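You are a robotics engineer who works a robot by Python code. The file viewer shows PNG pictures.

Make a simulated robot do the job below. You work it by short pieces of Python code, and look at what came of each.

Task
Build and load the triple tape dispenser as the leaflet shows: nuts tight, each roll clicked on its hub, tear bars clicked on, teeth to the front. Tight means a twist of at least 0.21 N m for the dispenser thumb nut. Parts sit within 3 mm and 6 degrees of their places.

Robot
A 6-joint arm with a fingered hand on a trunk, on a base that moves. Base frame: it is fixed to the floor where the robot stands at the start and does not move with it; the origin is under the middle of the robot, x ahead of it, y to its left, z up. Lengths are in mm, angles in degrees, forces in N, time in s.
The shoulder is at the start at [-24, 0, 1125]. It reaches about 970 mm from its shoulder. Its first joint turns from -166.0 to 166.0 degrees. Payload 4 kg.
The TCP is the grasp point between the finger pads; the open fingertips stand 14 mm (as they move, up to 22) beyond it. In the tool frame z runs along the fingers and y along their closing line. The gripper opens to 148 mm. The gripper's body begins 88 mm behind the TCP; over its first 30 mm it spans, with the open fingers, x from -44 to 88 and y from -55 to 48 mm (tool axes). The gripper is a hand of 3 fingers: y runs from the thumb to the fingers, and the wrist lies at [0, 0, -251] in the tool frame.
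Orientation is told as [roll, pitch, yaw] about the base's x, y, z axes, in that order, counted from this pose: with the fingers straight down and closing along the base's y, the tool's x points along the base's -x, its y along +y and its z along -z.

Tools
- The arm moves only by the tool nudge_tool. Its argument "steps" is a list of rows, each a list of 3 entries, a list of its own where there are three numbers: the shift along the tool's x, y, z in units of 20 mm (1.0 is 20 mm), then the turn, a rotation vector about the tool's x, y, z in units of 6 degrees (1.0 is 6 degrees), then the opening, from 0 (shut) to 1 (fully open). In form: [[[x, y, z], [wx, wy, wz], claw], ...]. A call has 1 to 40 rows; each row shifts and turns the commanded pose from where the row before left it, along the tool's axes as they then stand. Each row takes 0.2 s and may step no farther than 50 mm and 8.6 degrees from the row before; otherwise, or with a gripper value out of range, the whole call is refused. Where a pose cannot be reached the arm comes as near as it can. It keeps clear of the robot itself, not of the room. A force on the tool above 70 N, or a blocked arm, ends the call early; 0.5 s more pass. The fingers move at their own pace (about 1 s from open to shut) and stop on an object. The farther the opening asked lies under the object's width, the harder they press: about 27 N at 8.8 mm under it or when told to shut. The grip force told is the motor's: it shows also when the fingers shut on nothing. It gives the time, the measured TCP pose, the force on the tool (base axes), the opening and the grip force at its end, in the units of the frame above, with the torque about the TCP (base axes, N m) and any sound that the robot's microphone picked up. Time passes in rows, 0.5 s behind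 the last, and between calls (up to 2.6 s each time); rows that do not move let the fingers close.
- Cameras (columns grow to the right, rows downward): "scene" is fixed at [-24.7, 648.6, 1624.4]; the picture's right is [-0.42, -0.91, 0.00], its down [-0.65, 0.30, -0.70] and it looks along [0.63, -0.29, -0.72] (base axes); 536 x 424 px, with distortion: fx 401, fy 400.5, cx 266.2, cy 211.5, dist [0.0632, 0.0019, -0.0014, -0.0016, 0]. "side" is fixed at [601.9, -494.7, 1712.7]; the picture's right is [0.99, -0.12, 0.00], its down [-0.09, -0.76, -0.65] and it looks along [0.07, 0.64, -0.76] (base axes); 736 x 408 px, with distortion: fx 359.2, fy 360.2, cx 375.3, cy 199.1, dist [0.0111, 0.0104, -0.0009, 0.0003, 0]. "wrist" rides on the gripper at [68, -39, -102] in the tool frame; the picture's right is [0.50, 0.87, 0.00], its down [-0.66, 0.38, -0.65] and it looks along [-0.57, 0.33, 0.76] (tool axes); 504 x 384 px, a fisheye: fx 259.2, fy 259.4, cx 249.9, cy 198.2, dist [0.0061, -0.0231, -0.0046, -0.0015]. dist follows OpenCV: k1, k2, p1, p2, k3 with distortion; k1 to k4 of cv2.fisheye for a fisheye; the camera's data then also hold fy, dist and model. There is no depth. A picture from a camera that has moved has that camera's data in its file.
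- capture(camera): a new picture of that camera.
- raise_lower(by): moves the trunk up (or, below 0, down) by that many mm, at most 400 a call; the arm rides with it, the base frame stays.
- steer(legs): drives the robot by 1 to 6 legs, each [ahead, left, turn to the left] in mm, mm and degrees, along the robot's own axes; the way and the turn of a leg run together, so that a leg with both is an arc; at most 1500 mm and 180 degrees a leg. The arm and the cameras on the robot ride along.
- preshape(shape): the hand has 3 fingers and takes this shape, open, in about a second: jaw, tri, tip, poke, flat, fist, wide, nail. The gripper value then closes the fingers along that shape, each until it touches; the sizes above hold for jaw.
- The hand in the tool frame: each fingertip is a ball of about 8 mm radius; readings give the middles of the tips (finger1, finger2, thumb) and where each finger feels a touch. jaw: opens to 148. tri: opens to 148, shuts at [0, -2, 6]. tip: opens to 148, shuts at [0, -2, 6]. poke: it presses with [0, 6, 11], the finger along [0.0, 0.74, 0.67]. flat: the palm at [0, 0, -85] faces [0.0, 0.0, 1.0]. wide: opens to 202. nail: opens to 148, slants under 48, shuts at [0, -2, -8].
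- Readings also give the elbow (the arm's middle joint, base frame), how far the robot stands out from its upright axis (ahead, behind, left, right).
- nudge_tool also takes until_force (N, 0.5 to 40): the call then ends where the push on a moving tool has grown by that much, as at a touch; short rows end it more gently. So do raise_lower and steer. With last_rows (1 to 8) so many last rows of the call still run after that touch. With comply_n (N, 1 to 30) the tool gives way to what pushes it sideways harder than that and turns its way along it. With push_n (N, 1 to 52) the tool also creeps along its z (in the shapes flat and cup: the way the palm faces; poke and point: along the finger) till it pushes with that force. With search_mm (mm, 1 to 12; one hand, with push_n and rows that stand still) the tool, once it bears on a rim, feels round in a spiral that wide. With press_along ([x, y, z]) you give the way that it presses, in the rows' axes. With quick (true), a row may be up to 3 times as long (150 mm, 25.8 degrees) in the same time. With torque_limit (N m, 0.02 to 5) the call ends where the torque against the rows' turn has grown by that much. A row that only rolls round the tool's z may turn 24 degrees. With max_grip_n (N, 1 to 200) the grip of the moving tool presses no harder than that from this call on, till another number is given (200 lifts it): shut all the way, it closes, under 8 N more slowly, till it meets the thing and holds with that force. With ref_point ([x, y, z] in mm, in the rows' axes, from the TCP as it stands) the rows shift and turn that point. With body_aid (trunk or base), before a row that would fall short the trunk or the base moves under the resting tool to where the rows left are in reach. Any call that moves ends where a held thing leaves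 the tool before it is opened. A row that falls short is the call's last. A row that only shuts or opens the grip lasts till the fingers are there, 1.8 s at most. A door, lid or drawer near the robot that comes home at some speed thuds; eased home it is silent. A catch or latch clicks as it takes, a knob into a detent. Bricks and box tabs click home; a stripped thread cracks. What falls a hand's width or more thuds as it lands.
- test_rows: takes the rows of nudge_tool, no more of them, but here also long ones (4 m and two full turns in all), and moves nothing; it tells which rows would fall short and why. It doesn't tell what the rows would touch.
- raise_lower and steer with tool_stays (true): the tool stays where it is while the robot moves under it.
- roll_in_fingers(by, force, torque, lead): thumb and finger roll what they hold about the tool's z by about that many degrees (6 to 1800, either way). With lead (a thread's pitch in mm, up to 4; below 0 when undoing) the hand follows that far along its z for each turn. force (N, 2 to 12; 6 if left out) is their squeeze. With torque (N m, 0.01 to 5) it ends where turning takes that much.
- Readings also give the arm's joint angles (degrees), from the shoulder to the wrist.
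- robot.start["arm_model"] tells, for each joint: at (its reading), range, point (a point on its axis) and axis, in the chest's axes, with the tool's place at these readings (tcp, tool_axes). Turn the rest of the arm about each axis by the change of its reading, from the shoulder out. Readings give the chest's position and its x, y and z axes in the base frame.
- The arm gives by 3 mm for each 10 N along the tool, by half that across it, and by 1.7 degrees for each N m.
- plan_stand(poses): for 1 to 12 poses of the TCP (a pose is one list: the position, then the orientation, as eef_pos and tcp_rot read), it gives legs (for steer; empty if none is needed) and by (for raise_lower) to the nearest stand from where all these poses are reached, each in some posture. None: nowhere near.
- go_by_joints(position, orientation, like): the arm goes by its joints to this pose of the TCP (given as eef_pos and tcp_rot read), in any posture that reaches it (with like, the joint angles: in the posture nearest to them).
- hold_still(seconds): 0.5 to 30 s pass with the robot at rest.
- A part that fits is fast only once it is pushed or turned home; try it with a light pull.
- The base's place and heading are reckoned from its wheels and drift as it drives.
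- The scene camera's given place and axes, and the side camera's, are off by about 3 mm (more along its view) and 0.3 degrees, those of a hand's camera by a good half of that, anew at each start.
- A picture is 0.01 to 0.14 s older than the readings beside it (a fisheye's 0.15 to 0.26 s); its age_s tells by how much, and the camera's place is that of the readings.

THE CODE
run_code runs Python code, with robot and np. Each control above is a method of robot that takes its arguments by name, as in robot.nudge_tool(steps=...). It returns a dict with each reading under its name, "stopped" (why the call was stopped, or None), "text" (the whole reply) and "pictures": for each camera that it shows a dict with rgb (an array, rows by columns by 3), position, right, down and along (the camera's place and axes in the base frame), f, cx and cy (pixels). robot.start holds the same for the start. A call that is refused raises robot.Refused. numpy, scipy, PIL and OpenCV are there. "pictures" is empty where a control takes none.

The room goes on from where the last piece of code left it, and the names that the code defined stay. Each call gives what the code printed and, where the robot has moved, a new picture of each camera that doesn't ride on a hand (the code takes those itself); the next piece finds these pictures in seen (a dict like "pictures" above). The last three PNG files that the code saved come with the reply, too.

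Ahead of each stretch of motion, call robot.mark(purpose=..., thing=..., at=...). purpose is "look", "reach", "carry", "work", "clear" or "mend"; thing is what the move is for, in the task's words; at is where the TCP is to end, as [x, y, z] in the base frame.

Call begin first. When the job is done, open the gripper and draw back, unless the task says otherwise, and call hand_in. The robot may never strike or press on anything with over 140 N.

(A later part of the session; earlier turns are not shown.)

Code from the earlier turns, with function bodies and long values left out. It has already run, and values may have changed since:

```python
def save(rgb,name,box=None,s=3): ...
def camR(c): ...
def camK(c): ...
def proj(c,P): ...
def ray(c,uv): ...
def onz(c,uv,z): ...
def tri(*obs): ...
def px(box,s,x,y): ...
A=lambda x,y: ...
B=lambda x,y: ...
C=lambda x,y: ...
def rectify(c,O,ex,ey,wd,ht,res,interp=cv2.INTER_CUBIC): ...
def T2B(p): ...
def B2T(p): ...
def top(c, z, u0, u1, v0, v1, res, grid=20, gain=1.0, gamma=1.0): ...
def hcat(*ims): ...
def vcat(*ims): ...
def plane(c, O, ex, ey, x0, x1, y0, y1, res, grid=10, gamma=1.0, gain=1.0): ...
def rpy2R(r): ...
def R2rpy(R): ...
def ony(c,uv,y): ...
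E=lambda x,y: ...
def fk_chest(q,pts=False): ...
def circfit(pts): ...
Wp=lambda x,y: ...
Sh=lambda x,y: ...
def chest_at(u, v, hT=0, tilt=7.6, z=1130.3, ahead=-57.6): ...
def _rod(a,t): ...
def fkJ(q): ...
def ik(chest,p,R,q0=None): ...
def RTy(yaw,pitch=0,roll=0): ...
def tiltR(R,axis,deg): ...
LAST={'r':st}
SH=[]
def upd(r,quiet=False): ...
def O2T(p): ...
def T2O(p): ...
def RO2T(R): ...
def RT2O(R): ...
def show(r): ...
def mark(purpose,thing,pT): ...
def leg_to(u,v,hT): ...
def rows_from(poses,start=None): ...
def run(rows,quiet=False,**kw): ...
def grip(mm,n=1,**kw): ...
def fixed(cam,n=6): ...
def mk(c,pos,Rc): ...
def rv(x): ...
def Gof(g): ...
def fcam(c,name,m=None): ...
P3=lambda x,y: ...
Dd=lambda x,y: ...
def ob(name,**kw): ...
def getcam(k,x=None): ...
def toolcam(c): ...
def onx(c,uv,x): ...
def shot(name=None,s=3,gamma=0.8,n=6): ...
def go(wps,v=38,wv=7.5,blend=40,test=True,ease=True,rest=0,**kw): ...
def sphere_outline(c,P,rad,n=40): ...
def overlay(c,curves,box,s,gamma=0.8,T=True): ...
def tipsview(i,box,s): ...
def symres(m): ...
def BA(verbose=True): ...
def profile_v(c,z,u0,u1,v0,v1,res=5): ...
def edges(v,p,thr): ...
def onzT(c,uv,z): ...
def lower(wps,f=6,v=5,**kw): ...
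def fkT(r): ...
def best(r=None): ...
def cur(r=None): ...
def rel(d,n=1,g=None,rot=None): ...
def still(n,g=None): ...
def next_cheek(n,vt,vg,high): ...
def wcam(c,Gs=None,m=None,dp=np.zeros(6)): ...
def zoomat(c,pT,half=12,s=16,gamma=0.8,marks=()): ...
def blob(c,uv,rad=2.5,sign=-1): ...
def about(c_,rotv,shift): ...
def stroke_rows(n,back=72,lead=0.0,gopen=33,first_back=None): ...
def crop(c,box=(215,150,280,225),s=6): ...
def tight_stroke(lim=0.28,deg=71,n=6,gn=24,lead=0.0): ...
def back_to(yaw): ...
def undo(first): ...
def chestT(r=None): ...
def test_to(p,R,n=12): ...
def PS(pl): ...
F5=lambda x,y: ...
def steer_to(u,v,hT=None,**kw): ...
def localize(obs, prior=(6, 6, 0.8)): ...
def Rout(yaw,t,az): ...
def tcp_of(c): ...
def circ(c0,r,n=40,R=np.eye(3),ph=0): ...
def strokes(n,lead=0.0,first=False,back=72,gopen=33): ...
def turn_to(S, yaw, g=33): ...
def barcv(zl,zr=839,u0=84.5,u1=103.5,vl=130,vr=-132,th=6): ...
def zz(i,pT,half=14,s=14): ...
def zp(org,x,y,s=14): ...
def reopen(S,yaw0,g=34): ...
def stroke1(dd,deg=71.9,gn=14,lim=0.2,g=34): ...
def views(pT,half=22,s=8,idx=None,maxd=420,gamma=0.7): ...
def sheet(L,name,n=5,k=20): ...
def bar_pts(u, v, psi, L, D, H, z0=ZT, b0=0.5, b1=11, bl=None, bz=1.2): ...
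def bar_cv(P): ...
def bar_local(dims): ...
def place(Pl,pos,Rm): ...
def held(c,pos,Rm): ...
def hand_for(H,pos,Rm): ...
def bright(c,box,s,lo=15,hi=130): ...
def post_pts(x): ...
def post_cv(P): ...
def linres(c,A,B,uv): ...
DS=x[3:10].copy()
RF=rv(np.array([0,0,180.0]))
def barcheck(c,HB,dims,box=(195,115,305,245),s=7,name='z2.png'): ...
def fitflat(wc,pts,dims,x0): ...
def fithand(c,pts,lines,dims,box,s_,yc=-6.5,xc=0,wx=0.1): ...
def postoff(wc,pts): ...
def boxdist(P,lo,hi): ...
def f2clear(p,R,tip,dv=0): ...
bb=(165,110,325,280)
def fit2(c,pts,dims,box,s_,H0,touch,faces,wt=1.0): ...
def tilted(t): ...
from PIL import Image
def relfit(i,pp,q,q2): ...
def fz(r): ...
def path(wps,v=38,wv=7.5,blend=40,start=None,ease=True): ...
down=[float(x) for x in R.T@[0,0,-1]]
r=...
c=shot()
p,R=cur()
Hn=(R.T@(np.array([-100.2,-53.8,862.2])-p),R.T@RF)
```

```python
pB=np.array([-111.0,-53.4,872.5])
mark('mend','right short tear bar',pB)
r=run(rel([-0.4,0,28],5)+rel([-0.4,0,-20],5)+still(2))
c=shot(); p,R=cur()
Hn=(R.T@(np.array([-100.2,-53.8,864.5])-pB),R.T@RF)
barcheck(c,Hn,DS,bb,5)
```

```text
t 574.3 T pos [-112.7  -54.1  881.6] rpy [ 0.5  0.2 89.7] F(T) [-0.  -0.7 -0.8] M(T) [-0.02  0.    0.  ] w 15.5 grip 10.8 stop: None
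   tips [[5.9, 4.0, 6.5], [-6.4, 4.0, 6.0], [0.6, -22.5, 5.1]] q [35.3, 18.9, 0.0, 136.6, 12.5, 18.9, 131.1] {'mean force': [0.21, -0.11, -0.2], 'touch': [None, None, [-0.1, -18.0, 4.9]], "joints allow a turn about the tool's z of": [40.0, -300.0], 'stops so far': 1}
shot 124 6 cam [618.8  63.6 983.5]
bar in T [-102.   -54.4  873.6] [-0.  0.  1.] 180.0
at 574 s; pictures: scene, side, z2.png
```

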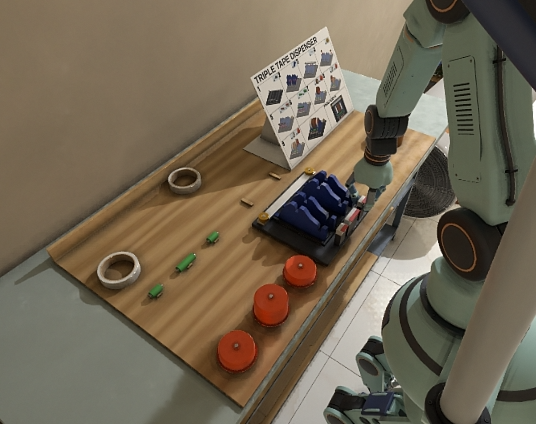

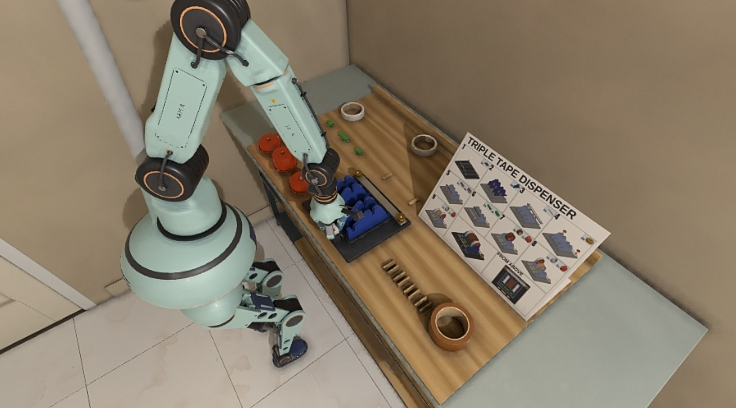

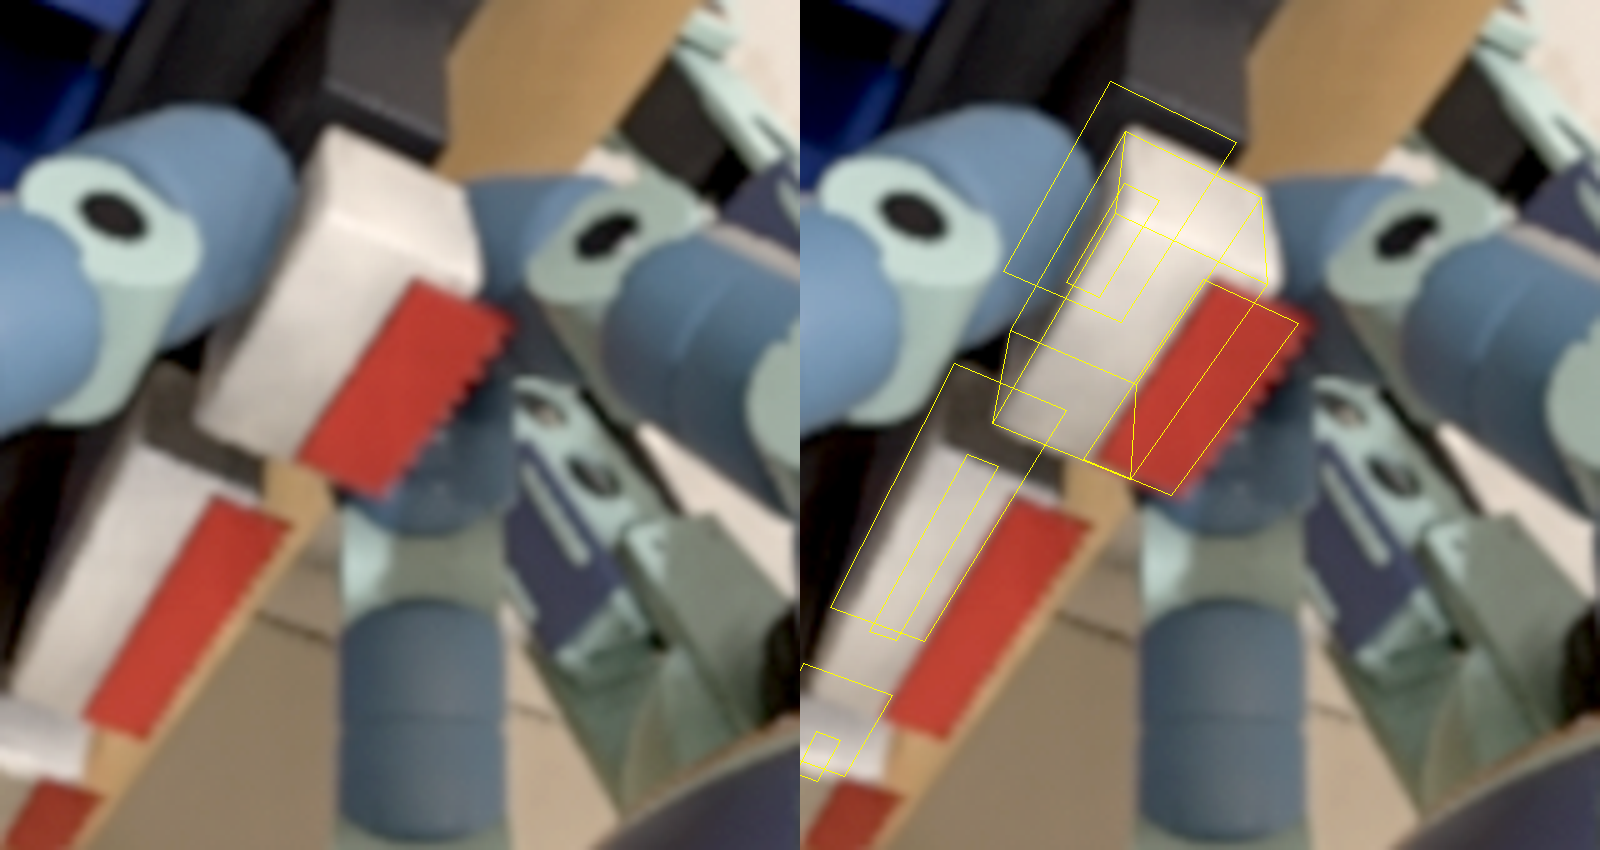

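```python
def leafP(a,b): # a: 0..1 left to right, b: 0..1 top to bottom
    return np.array([312+(159-312)*b,-123-419*a,1074+(808-1074)*b])
best=[]
P=leafP(0.14,0.52)
for i,s_ in enumerate(SH):
    try:
        w_=wcam(s_); q=proj(w_,T2B(P)); d=np.linalg.norm(T2B(P)-np.array(w_['position']))
        if 20<q[0]<484 and 20<q[1]<364 and (T2B(P)-np.array(w_['position']))@np.array(w_['along'])>0: best.append((round(d),i,q.round()))
    except Exception as e: pass
best.sort(key=lambda x:x[0]); print(best[:10])
import cv2
def rect(cam,a0,a1,b0,b1,n=700):
    A,B=np.meshgrid(np.linspace(a0,a1,n),np.linspace(b0,b1,int(n*(b1-b0)*307/((a1-a0)*419))))
    Pw=np.stack([312+(159-312)*B,-123-419*A,1074+(808-1074)*B],-1).reshape(-1,3)
    q=proj(cam,np.array([T2B(x) for x in Pw[[0]]])) 
    O=T2B(np.zeros(3)); M=np.array([T2B(e)-O for e in np.eye(3)])
    q=proj(cam,Pw@M+O).reshape(A.shape+(2,)).astype('float32')
    return Image.fromarray(cv2.remap(np.asarray(cam['rgb']).astype('uint8'),q[...,0],q[...,1],cv2.INTER_CUBIC))
ims=[rect(wcam(SH[i]),0,0.55,0.35,0.7,760) for d,i,q in best[:4]]
vcat(hcat(*ims[:2]),hcat(*ims[2:4])).save('z3.png')
```

```text
[(306, 18, array([ 50., 310.])), (320, 15, array([ 21., 294.])), (343, 27, array([ 32., 358.])), (357, 2, array([171., 333.])), (357, 3, array([171., 333.])), (358, 4, array([171., 333.])), (371, 12, array([235., 362.])), (375, 55, array([460., 361.])), (377, 56, array([456., 362.])), (377, 59, array([457., 364.]))]
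at 574 s; pictures: z3.png
```

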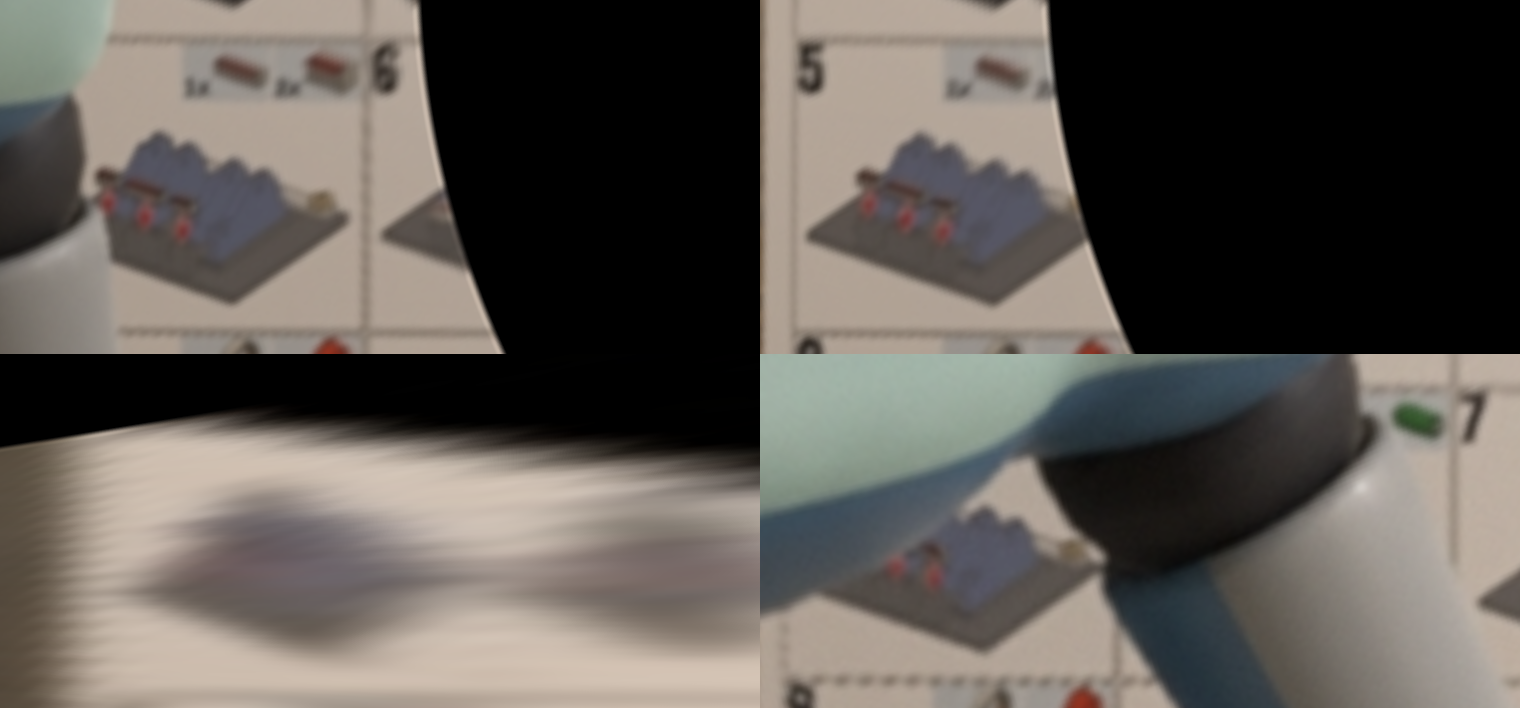

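```python
mark('work','right short tear bar',pB-[0,0,3])
tg=np.array([-111.3,-53.5,0])
p,R=cur(); e=(tg-p)*[1,1,0]
r=run(rel(e*0.85+[0,0,-1.5],2)+still(1),quiet=True); print(cur()[0])
p,R=cur(); e=(tg-p)*[1,1,0]; down=[float(x) for x in R.T@[0,0,-1]]
r=run((rel(e*0.8,1) if np.linalg.norm(e)>0.5 else [])+still(8),push_n=3,press_along=down)
c=shot(); p,R=cur()
barcheck(c,Hn,DS,bb,5)
```

```text
Traceback (most recent call last):
  File "code220", line 3, in <module>
    p,R=cur(); e=(tg-p)*[1,1,0]
        ~~~^^
  File "code30", line 5, in cur
    r=r or LAST['r'];return best(r),RO2T(rpy2R(r['tcp_rot']))
                            ~~~~^^^
TypeError: 'list' object is not callable
at 574 s; pictures: none, as the robot has not moved
```

```python
import linecache,re
SRC={}
for i in range(0,222):
    L=linecache.getlines('code%d'%i)
    if L: SRC[i]=''.join(L)
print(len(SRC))
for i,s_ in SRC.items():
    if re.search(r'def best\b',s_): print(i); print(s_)
```

```text
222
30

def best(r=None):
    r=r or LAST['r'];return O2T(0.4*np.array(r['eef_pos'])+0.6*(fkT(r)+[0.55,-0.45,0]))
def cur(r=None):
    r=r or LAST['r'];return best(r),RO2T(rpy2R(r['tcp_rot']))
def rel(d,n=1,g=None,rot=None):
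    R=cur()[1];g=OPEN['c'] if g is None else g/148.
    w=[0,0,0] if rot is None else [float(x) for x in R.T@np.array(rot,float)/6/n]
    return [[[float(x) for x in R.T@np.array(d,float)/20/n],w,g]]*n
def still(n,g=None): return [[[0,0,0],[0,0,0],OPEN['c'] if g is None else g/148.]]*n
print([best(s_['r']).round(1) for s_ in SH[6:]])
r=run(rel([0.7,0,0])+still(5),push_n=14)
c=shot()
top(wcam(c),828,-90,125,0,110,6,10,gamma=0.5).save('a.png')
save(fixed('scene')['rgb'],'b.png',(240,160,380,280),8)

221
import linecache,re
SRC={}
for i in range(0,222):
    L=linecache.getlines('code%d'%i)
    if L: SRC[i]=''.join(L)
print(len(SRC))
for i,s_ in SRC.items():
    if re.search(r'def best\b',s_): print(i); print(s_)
at 574 s; pictures: none, as the robot has not moved
```

```python
def best(r=None):
    r=r or LAST['r'];return O2T(0.4*np.array(r['eef_pos'])+0.6*(fkT(r)+[0.55,-0.45,0]))
print(cur()[0])
for i in range(130,170):
    s_=SRC[i]
    if 'push_n' in s_ or 'rel([0,0' in s_:
        print('#',i); print('\n'.join(l for l in s_.split('\n') if 'run(' in l or 'go(' in l or 'mark(' in l)[:700])
```

```text
[-112.71  -54.08  881.58]
# 130
mark('work','click the short tear bar onto the left post',p+[0,0,-7])
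r=run(rel([1.3,-1.2,0],2)+still(8),push_n=12,press_along=down,max_grip_n=16)
# 132
r=run(rel([0,-0.5,1.6],2)+still(2))
    p,R=cur();mark('clear','short tear bar',[-100,45,950])
    run(rel([0,0,-1.3],1,g=36)+still(1,36),quiet=True)
    r=go([(p+[0,0,30],R,None),([-95,40,950],RTy(-250),None)],v=30,blend=15,rest=3)
# 144
mark('carry','long tear bar onto the middle post',p+d)
run(rel([d[0],d[1],-2],1)+still(1),quiet=True)
r=run(rel([0,0,-5],4)+still(4),push_n=4,press_along=down)
# 145
mark('work','click the long tear bar onto the middle post',cur()[0]+[0,0,-2])
r=run(still(9),push_n=12,press_along=down,max_grip_n=14)
# 146
mark('work','light pull on the long tear bar',cur()[0]+[0,0,4])
r=run(rel([0.3,-0.8,7.3],5)+still(2))
    p,R=cur();mark('clear','long tear bar',p+[0,0,40])
    run(rel([0,0,-1.3],1,g=40)+still(1,40),quiet=True)
    mark('reach','short tear bar',tg)
    r=go([(p+[0,0,35],R,None),([-75,5,935],RTy(-250),None),([60,0,945],RTy(-160),None),([190,-20,915],RTy(-80),None),(tg+[-5,35,60],Rg,None),(tg+[0,24,36],Rg,None)],v=36,wv=8.4,blend=22,rest=3)
# 152
mark('carry','short tear bar onto the right post',ph-[0,0,10])
r=go([(ph,Rh,None)],v=4,wv=2,rest=1,ease=False)
r=run(rel([0,0,-5],4)+still(4),push_n=4,press_along=down)
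# 154
r=run(rel([1.2,-1.0,0],3)+still(6),push_n=3,press_along=down)
# 155
r=run(rows_from([((p+pn)/2,Slerp([0,1],Rot.from_matrix([R,Rn]))(0.5).as_matrix(),0),(pn,Rn,0)])+still(1),max_grip_n=10)
r=run(still(8),push_n=6,press_along=down)
# 157
r=run(rows_from([(pn,Rn,0)])+still(1),max_grip_n=12)
mark('work','click the short tear bar onto the right post',p+[0,0,-8])
r=run(still(8),push_n=12,press_along=down,search_mm=2)
# 158
mark('work','light pull on the short tear bar',cur()[0]+[0,0,2])
r=run(rel([0,0,3.2],3)+still(2))
# 160
mark('mend','short tear bar: lift clear and press home again',p+[0,0,-2.5])
r=run(rel([-0.4,0.2,8.5],4)+still(2))
r=run(rel([0,0,-6],3)+still(8),push_n=16,press_along=down,max_grip_n=16)
# 162
run(rel([0,0,7],2),quiet=True,max_grip_n=10)
r=go([(pn,Rn,None)],v=4,wv=2.5,rest=3,ease=False)
# 167
run(rel([0,0,0.8],1,g=32)+still(2,32),quiet=True)
r=go([(p+[0,-2,20],R,40),([-104,-193,833],RTy(-250),None)],v=10,wv=8,blend=6,rest=3)
at 574 s; pictures: none, as the robot has not moved
```

```python
def src(name):
    out=None
    for i,s_ in SRC.items():
        m=re.search(r'^def '+name+r'\(.*?(?=^\S)',s_+'\nX',re.S|re.M)
        if m: out=m.group(0)
    return out
for n in ['go','lower','_path','rows_from','shot','wcam','top','overlay','zoomat','views','sheet','tri','fixed','RTy','Rout','tiltR','test_to','ik','upd','mark','circ','onzT','px','hcat']:
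    print(src(n))
import types
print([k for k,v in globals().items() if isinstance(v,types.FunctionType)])
```

```text
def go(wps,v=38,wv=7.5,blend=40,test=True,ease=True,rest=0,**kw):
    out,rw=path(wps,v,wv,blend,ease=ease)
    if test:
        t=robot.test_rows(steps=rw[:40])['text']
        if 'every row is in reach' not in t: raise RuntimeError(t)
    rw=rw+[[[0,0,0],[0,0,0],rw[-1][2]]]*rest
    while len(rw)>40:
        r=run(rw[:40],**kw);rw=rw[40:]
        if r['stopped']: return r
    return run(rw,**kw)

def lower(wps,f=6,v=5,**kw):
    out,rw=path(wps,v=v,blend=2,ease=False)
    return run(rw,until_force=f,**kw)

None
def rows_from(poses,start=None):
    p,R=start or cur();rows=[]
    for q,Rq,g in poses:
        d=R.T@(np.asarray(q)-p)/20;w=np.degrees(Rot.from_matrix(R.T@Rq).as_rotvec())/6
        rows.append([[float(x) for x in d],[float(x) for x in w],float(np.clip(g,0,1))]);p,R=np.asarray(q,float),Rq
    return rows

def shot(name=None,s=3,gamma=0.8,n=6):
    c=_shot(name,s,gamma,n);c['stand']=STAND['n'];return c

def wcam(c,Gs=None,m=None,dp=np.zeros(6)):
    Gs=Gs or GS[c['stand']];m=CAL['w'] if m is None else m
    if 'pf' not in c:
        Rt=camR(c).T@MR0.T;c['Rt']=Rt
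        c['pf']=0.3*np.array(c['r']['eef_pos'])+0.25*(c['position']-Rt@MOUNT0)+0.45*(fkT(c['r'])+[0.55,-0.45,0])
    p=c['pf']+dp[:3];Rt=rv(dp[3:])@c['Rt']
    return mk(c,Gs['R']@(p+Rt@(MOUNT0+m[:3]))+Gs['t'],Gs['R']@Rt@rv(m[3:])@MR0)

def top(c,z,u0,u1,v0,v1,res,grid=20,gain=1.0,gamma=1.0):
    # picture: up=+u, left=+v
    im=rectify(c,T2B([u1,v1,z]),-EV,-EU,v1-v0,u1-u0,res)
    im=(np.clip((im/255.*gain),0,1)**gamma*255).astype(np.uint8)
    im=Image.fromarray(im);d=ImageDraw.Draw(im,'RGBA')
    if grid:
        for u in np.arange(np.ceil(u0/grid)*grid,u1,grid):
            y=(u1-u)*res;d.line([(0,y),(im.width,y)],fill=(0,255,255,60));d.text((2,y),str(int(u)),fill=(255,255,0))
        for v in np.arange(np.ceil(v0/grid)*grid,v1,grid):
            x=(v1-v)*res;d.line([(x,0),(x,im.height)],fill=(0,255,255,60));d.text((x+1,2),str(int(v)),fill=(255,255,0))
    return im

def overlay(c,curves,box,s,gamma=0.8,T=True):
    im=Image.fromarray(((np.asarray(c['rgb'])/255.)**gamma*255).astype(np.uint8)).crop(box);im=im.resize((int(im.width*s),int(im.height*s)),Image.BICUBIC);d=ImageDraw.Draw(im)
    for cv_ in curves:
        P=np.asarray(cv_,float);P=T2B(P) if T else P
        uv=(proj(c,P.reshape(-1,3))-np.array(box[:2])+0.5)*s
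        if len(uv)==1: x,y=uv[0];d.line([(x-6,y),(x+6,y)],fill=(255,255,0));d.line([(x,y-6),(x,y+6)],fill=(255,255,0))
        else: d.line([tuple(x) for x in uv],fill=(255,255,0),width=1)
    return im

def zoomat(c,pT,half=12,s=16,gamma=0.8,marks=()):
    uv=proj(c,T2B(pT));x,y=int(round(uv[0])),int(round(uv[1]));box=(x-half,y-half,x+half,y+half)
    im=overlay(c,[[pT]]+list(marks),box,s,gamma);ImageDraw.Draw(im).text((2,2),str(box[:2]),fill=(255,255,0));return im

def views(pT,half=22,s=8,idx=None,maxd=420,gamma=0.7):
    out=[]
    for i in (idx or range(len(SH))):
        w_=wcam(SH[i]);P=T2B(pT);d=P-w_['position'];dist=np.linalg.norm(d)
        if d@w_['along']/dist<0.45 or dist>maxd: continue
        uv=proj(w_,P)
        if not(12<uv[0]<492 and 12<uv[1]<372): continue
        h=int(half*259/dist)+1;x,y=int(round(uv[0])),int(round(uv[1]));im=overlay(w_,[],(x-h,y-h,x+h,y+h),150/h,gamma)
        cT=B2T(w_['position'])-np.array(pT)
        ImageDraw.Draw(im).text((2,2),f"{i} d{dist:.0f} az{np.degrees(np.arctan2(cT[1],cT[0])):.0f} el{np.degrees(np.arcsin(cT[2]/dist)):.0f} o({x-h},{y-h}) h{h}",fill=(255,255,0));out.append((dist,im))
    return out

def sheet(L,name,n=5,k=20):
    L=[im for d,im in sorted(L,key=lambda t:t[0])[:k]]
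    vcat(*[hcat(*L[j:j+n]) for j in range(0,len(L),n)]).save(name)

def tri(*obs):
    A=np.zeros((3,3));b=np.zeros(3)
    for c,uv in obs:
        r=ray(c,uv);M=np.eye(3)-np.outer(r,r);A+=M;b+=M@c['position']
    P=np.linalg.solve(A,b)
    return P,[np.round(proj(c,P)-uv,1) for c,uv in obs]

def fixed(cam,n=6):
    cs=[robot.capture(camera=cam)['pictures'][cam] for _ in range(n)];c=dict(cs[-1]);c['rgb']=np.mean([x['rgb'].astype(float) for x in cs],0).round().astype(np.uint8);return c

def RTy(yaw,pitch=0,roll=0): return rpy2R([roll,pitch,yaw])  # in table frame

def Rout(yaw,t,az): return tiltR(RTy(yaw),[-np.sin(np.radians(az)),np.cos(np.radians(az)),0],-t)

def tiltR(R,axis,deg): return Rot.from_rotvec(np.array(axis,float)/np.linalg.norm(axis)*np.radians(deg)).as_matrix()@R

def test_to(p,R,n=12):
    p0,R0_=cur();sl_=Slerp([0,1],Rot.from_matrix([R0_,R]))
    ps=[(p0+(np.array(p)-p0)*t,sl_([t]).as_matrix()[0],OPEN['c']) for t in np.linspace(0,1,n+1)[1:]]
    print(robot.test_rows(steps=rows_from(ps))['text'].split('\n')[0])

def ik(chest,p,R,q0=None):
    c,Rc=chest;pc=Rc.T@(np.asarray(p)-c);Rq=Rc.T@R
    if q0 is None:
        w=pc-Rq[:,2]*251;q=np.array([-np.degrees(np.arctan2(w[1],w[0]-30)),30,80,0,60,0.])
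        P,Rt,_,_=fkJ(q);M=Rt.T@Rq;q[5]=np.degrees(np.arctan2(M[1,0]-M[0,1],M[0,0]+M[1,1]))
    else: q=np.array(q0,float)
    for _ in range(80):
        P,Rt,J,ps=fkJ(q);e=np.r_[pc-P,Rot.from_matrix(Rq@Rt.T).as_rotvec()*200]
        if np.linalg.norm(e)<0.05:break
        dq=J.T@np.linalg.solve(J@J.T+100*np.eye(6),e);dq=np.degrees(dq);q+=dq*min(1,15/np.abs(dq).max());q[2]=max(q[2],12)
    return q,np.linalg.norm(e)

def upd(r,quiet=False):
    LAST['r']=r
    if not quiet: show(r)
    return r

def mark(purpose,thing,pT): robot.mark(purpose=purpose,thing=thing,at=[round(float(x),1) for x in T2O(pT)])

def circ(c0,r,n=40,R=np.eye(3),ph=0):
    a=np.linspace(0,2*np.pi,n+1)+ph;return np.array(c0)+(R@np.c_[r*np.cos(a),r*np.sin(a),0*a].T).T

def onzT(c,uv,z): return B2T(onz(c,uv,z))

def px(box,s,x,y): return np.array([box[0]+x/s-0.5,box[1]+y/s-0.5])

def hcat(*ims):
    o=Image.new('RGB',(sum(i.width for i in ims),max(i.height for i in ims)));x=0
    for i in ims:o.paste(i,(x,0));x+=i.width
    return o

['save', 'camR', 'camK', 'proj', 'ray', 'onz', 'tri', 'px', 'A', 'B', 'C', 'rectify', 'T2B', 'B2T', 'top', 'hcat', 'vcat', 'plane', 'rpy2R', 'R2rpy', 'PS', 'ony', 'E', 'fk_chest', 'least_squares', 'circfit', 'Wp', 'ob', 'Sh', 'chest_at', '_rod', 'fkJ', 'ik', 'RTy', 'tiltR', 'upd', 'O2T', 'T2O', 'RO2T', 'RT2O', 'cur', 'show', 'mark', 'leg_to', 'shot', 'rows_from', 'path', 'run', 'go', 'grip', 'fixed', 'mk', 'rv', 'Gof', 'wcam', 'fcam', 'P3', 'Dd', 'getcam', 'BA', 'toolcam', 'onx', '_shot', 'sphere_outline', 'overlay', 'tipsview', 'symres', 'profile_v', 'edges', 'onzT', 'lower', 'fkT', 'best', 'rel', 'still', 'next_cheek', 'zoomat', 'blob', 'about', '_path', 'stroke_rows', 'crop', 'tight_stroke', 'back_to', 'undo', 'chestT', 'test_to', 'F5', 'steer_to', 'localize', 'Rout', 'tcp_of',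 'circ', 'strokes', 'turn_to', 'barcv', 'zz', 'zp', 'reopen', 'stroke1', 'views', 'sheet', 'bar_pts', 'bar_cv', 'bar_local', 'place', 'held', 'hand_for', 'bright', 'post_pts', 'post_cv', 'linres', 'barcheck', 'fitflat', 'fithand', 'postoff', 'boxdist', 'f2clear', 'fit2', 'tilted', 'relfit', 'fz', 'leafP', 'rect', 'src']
at 574 s; pictures: none, as the robot has not moved
```

```python
mark('work','right short tear bar',pB-[0,0,3])
tg=np.array([-111.3,-53.5,0])
p,R=cur(); e=(tg-p)*[1,1,0]
r=run(rel(e*0.85+[0,0,-1.5],2)+still(1),quiet=True); print(cur()[0])
p,R=cur(); e=(tg-p)*[1,1,0]; down=[float(x) for x in R.T@[0,0,-1]]
r=run((rel(e*0.8,1) if np.linalg.norm(e)>0.5 else [])+still(8),push_n=3,press_along=down)
c=shot(); p,R=cur()
barcheck(c,Hn,DS,bb,5)
```

```text
[-110.79  -53.21  879.67]
t 577.1 T pos [-111.8  -53.   872.1] rpy [ 0.3  0.2 89.8] F(T) [ 0.6 -0.1 -0.4] M(T) [ 0.02  0.01 -0.08] w 15.5 grip 9.8 stop: None
   tips [[5.9, 4.0, 6.5], [-6.4, 4.0, 6.0], [0.6, -22.5, 5.1]] q [34.9, 20.5, 0.0, 136.5, 13.5, 17.4, 130.5] {'mean force': [0.09, -0.03, -0.22], 'touch': [None, None, [0.9, -18.0, 5.0]], "joints allow a turn about the tool's z of": [40.0, -300.0], 'stops so far': 1}
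shot 125 6 cam [620.1  65.5 974. ]
bar in T [-100.7  -53.4  864.1] [-0.01 -0.    1.  ] 180.0
at 577 s; pictures: scene, side, z2.png
```

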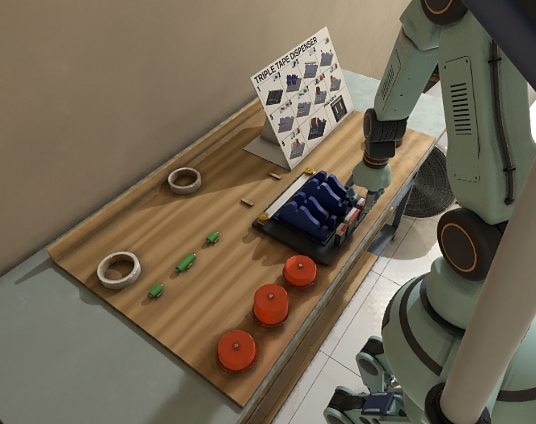

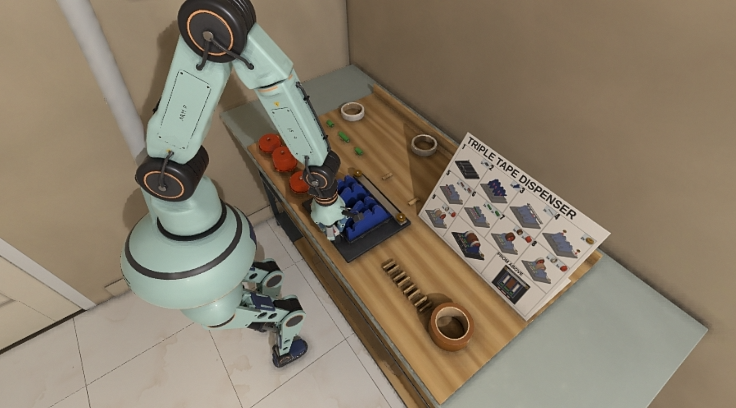

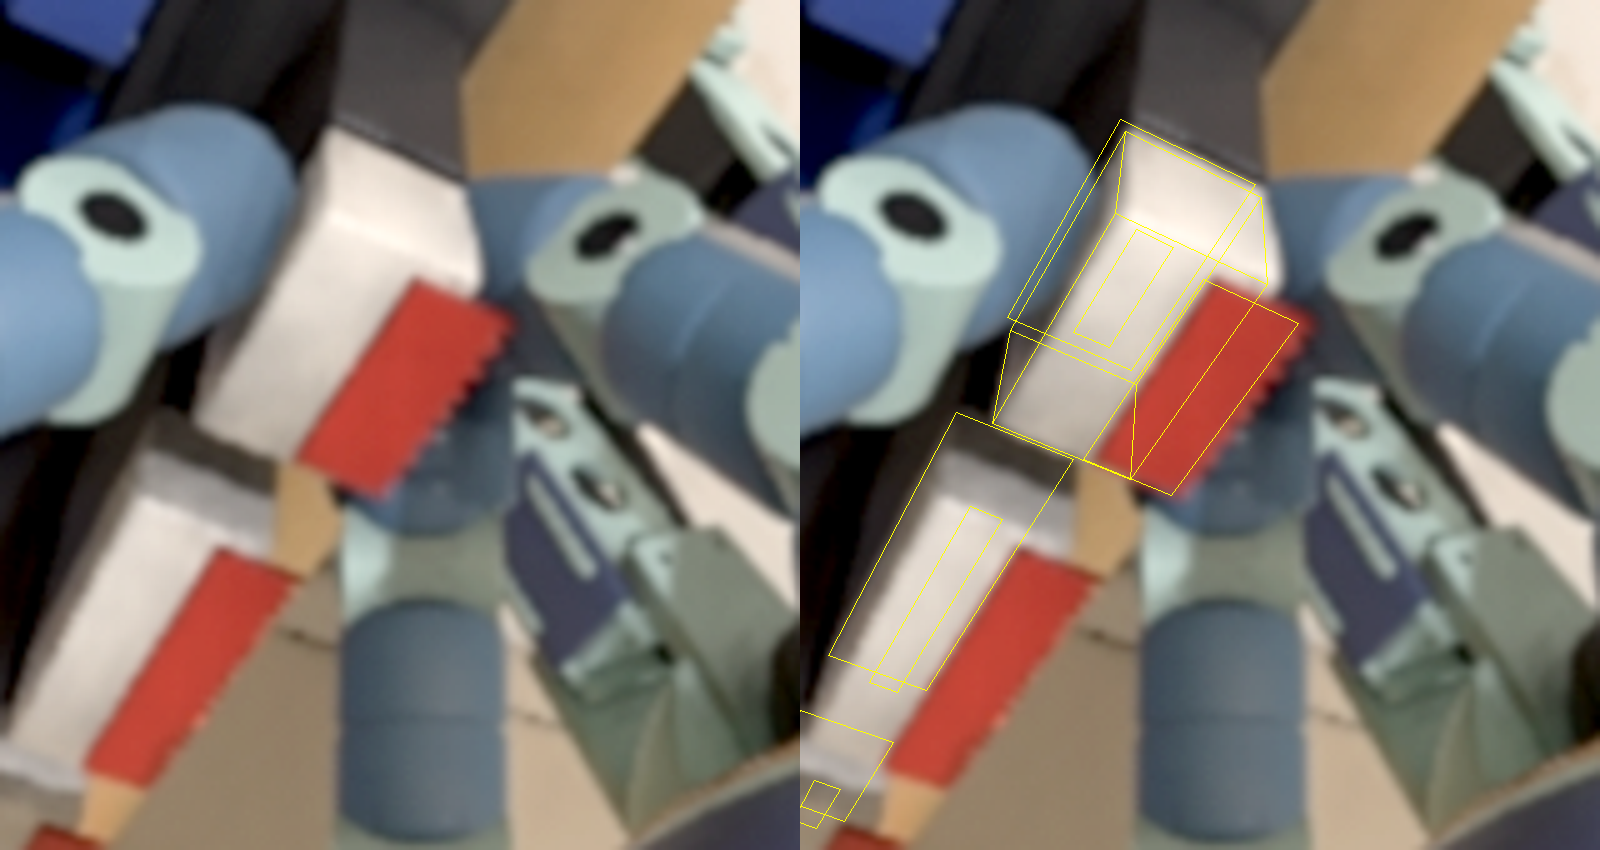

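```python
for i in range(5):
    r=run(rel([0,0,-0.8],1)+still(2),quiet=True,max_grip_n=10 if i<4 else 22); print(fz(r),r.get('heard'),cur()[0].round(1))
    if r.get('heard'): break
r=run(still(10),push_n=25,press_along=down,max_grip_n=26)
c=shot(); p,R=cur()
Hn=(R.T@(np.array([-100.2,-53.8,862.2])-p),R.T@RF)
barcheck(c,Hn,DS,bb,5)
```

```text
[ 0.3 -0.1  1.1] None [-110.4  -53.1  871.9]
[-0.  -0.2  2.2] None [-110.4  -53.1  871.8]
[0.3 0.1 3.1] None [-110.5  -53.1  871.4]
[-0.  -0.3  2.9] snap [-110.7  -53.3  869.9]
t 582.1 T pos [-110.8  -53.2  862.4] rpy [ 0.2  0.3 89.8] F(T) [-0.2  2.1 23.2] M(T) [ 0.02 -0.07  0.02] w 17.3 grip 25.6 stop: None
   tips [[3.7, 3.1, 4.6], [-5.2, 2.4, 4.8], [-0.6, -19.3, 3.1]] q [34.8, 22.2, 0.0, 136.4, 15.0, 15.6, 128.9] {'mean force': [-0.06, 0.6, 18.8], 'touch': [None, None, [0.3, -17.3, 3.4]], "joints allow a turn about the tool's z of": [40.0, -300.0], 'stops so far': 1}
shot 126 6 cam [620.   65.2 966.1]
bar in T [-100.1  -53.9  862.6] [-0.  0.  1.] 179.9
at 582 s; pictures: scene, side, z2.png
```

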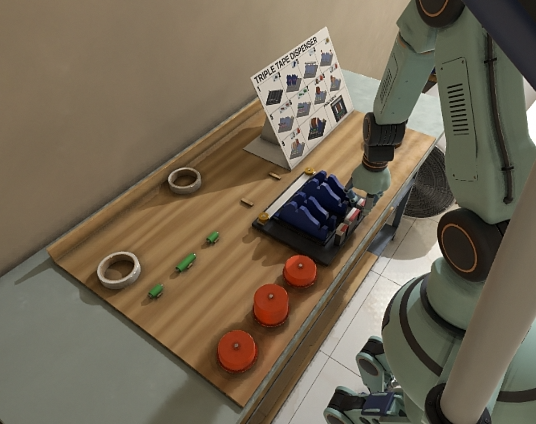

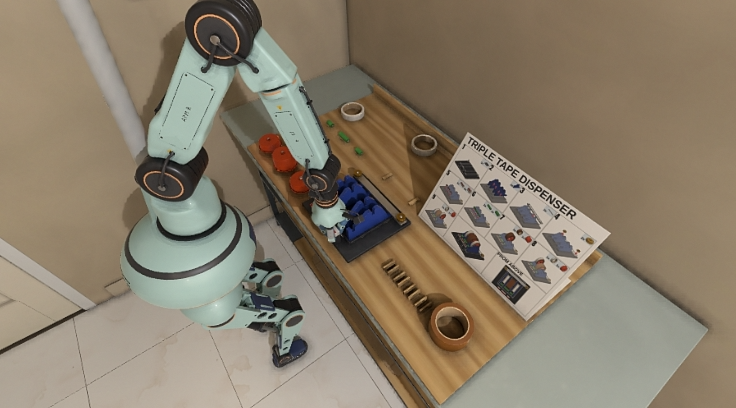

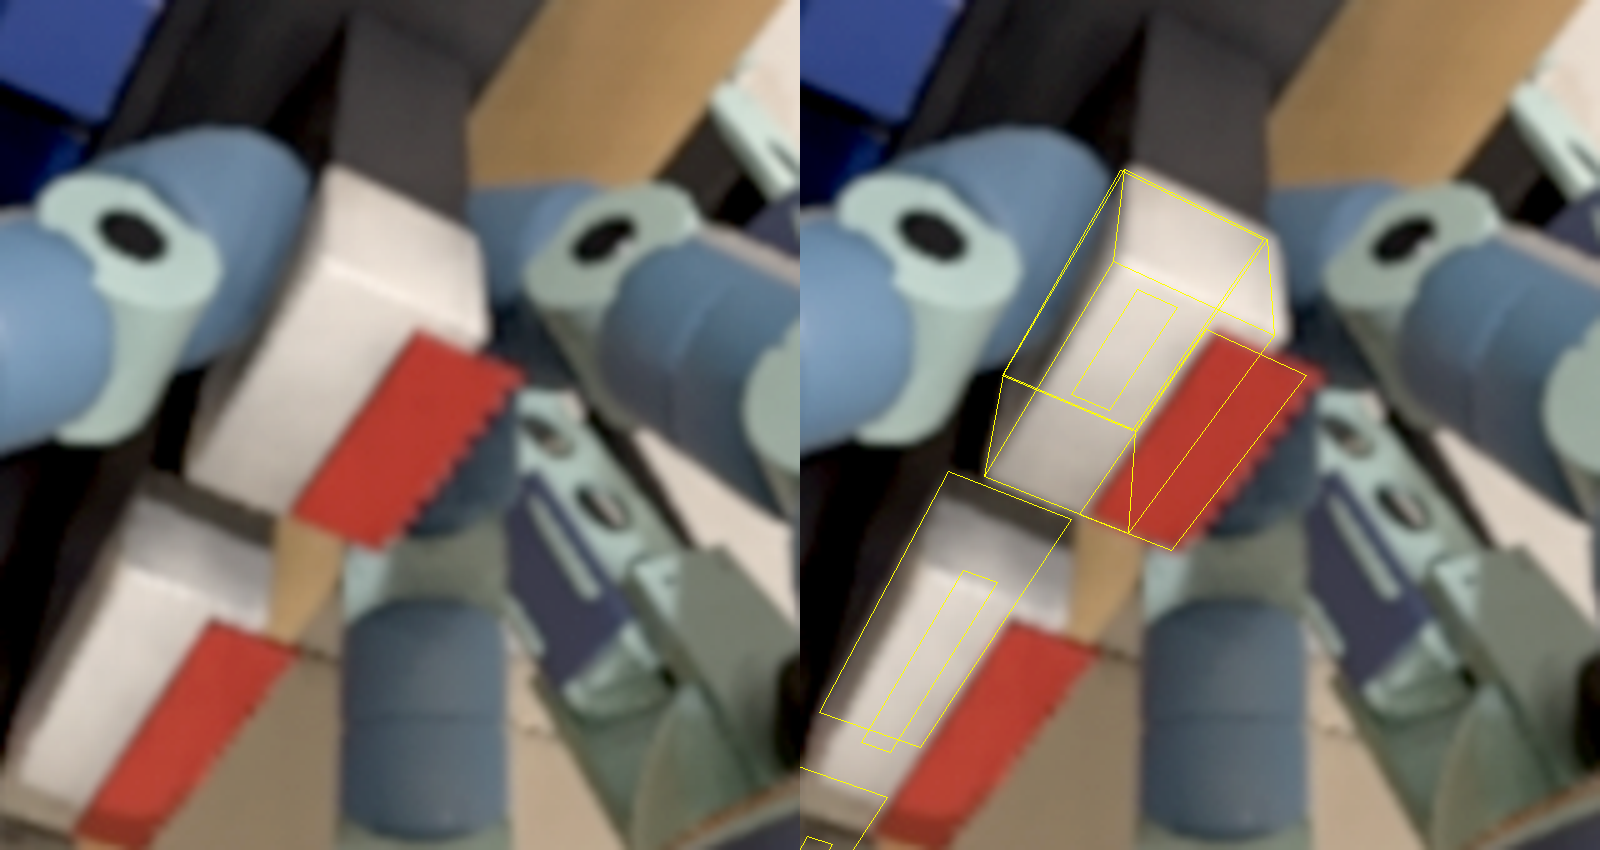

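```python
r=run(rel([0,0,7.0],3)+still(1))
r=run(rel([0,0,2.0],1,g=46)+still(2,46))
p,R=cur()
r=run(rel(np.array([-111.3,-53.6,872.0])-p,3)+still(2))
r=run(still(1,0)+still(3,0),max_grip_n=10)
print(fz(r))
c=shot(); p,R=cur()
Hn=(R.T@(np.array([-100.2,-53.8,862.2])-p),R.T@RF)
barcheck(c,Hn,DS,bb,5)
```

```text
t 583.0 T pos [-110.3  -52.8  864.3] rpy [ 0.4  0.2 89.7] F(T) [0.8 0.6 3.8] M(T) [-0.01  0.05  0.05] w 17.3 grip 26.8 stop: None
   tips [[4.9, 4.1, 4.7], [-5.4, 3.9, 5.2], [-0.6, -19.3, 3.1]] q [34.7, 22.0, 0.0, 136.3, 14.3, 16.0, 129.7] {'touch': [None, None, [0.4, -17.6, 2.7]], "joints allow a turn about the tool's z of": [40.0, -300.0], 'stops so far': 1}
t 584.1 T pos [-110.1  -52.7  865.5] rpy [ 0.3  0.2 89.7] F(T) [-0.3 -0.2  0.7] M(T) [-0.01  0.   -0.02] w 52.1 grip 0.0 stop: None
   tips [[25.2, 14.4, 6.7], [-24.5, 15.7, 5.8], [-0.5, -36.9, 5.1]] q [34.8, 21.8, 0.0, 136.3, 14.4, 16.2, 129.7] {'mean force': [-0.27, 0.1, 0.02], "joints allow a turn about the tool's z of": [40.0, -300.0], 'stops so far': 1}
t 585.2 T pos [-111.   -53.7  871.6] rpy [ 0.3  0.2 89.7] F(T) [ 0.6 -0.4 -0.4] M(T) [-0.   -0.01  0.01] w 45.8 grip 0.1 stop: None
   tips [[27.3, 14.3, 5.7], [-27.3, 15.8, 6.5], [-0.3, -30.6, 5.9]] q [35.0, 20.7, 0.0, 136.4, 13.7, 17.2, 130.2] {'mean force': [-0.1, 0.2, -0.73], "joints allow a turn about the tool's z of": [40.0, -300.0], 'stops so far': 1}
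t 587.8 T pos [-110.8  -53.6  871.2] rpy [ 0.5  0.3 89.6] F(T) [-0.2 -0.3 -0.5] M(T) [-0.01  0.03  0.03] w 15.9 grip 9.6 stop: None
   tips [[4.7, 3.4, 6.4], [-7.3, 4.4, 4.7], [-0.5, -23.9, 5.1]] q [35.0, 20.8, 0.0, 136.4, 13.6, 17.1, 130.2] {'mean force': [-0.04, -0.27, -0.03], 'touch': [None, None, [0.1, -17.9, 5.8]], "joints allow a turn about the tool's z of": [40.0, -300.0], 'stops so far': 1}
[-0.2 -0.2 -0. ]
shot 127 6 cam [619.4  64.4 972.5]
bar in T [-100.4  -53.7  862.1] [-0. -0.  1.] -180.0
at 588 s; pictures: scene, side, z2.png
```

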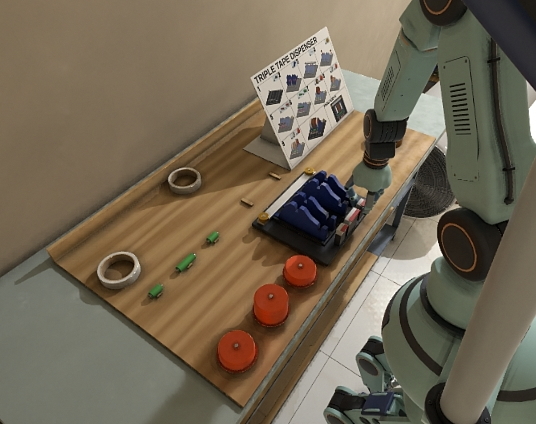

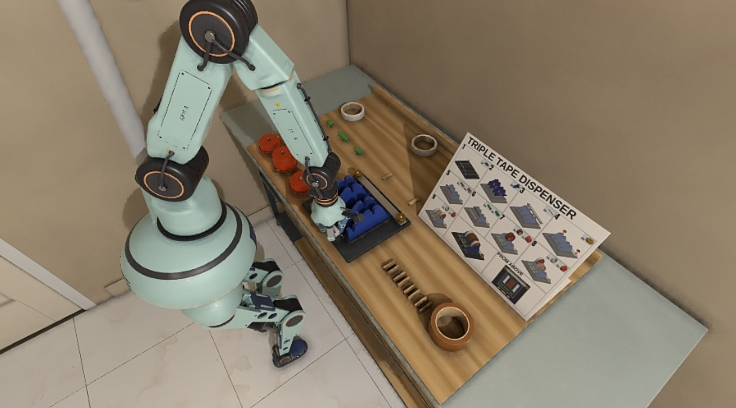

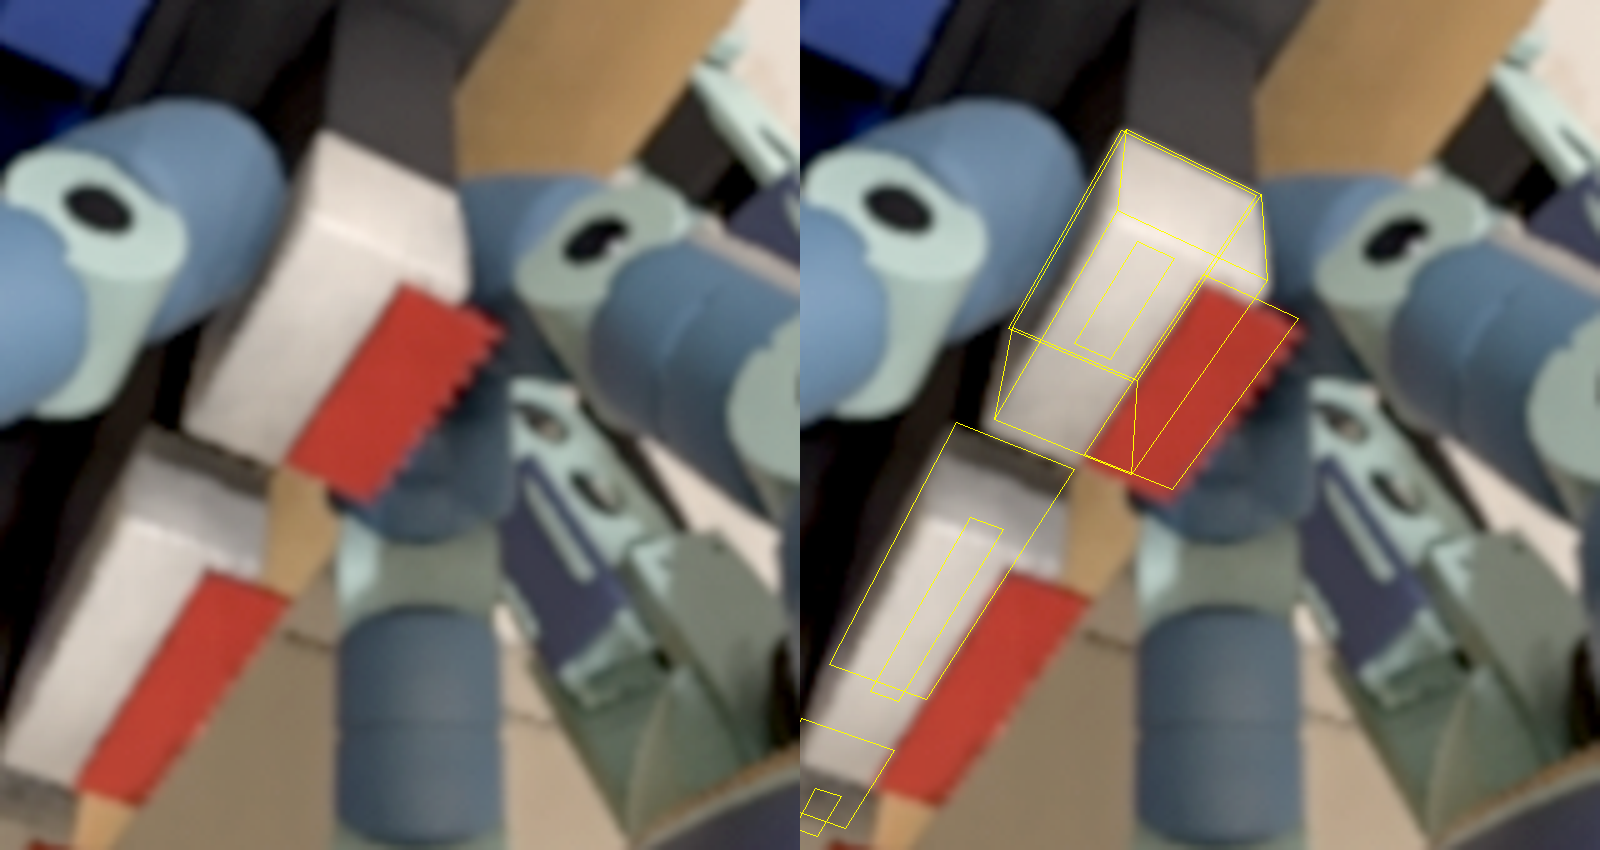

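```python
mark('work','right short tear bar',p+[0,0,1.2])
for i in range(2):
    r=run(rel([0,0,0.6],1)+still(4),quiet=True); print(fz(r),r.get('heard'),cur()[0].round(1))
    if r.get('heard') or fz(r)[2]<-2: break
c=shot(); p,R=cur()
Hn=(R.T@(np.array([-100.2,-53.8,862.2])-p),R.T@RF)
barcheck(c,Hn,DS,bb,5)
```

```text
[ 0.4 -1.7  0.1] None [-111.6  -52.9  870.8]
[ 0.2 -0.7 -2.4] None [-111.6  -53.5  871.2]
shot 128 6 cam [619.1  64.4 972.8]
bar in T [-100.3  -53.7  862.2] [-0. -0.  1.] 179.9
at 590 s; pictures: scene, side, z2.png
```

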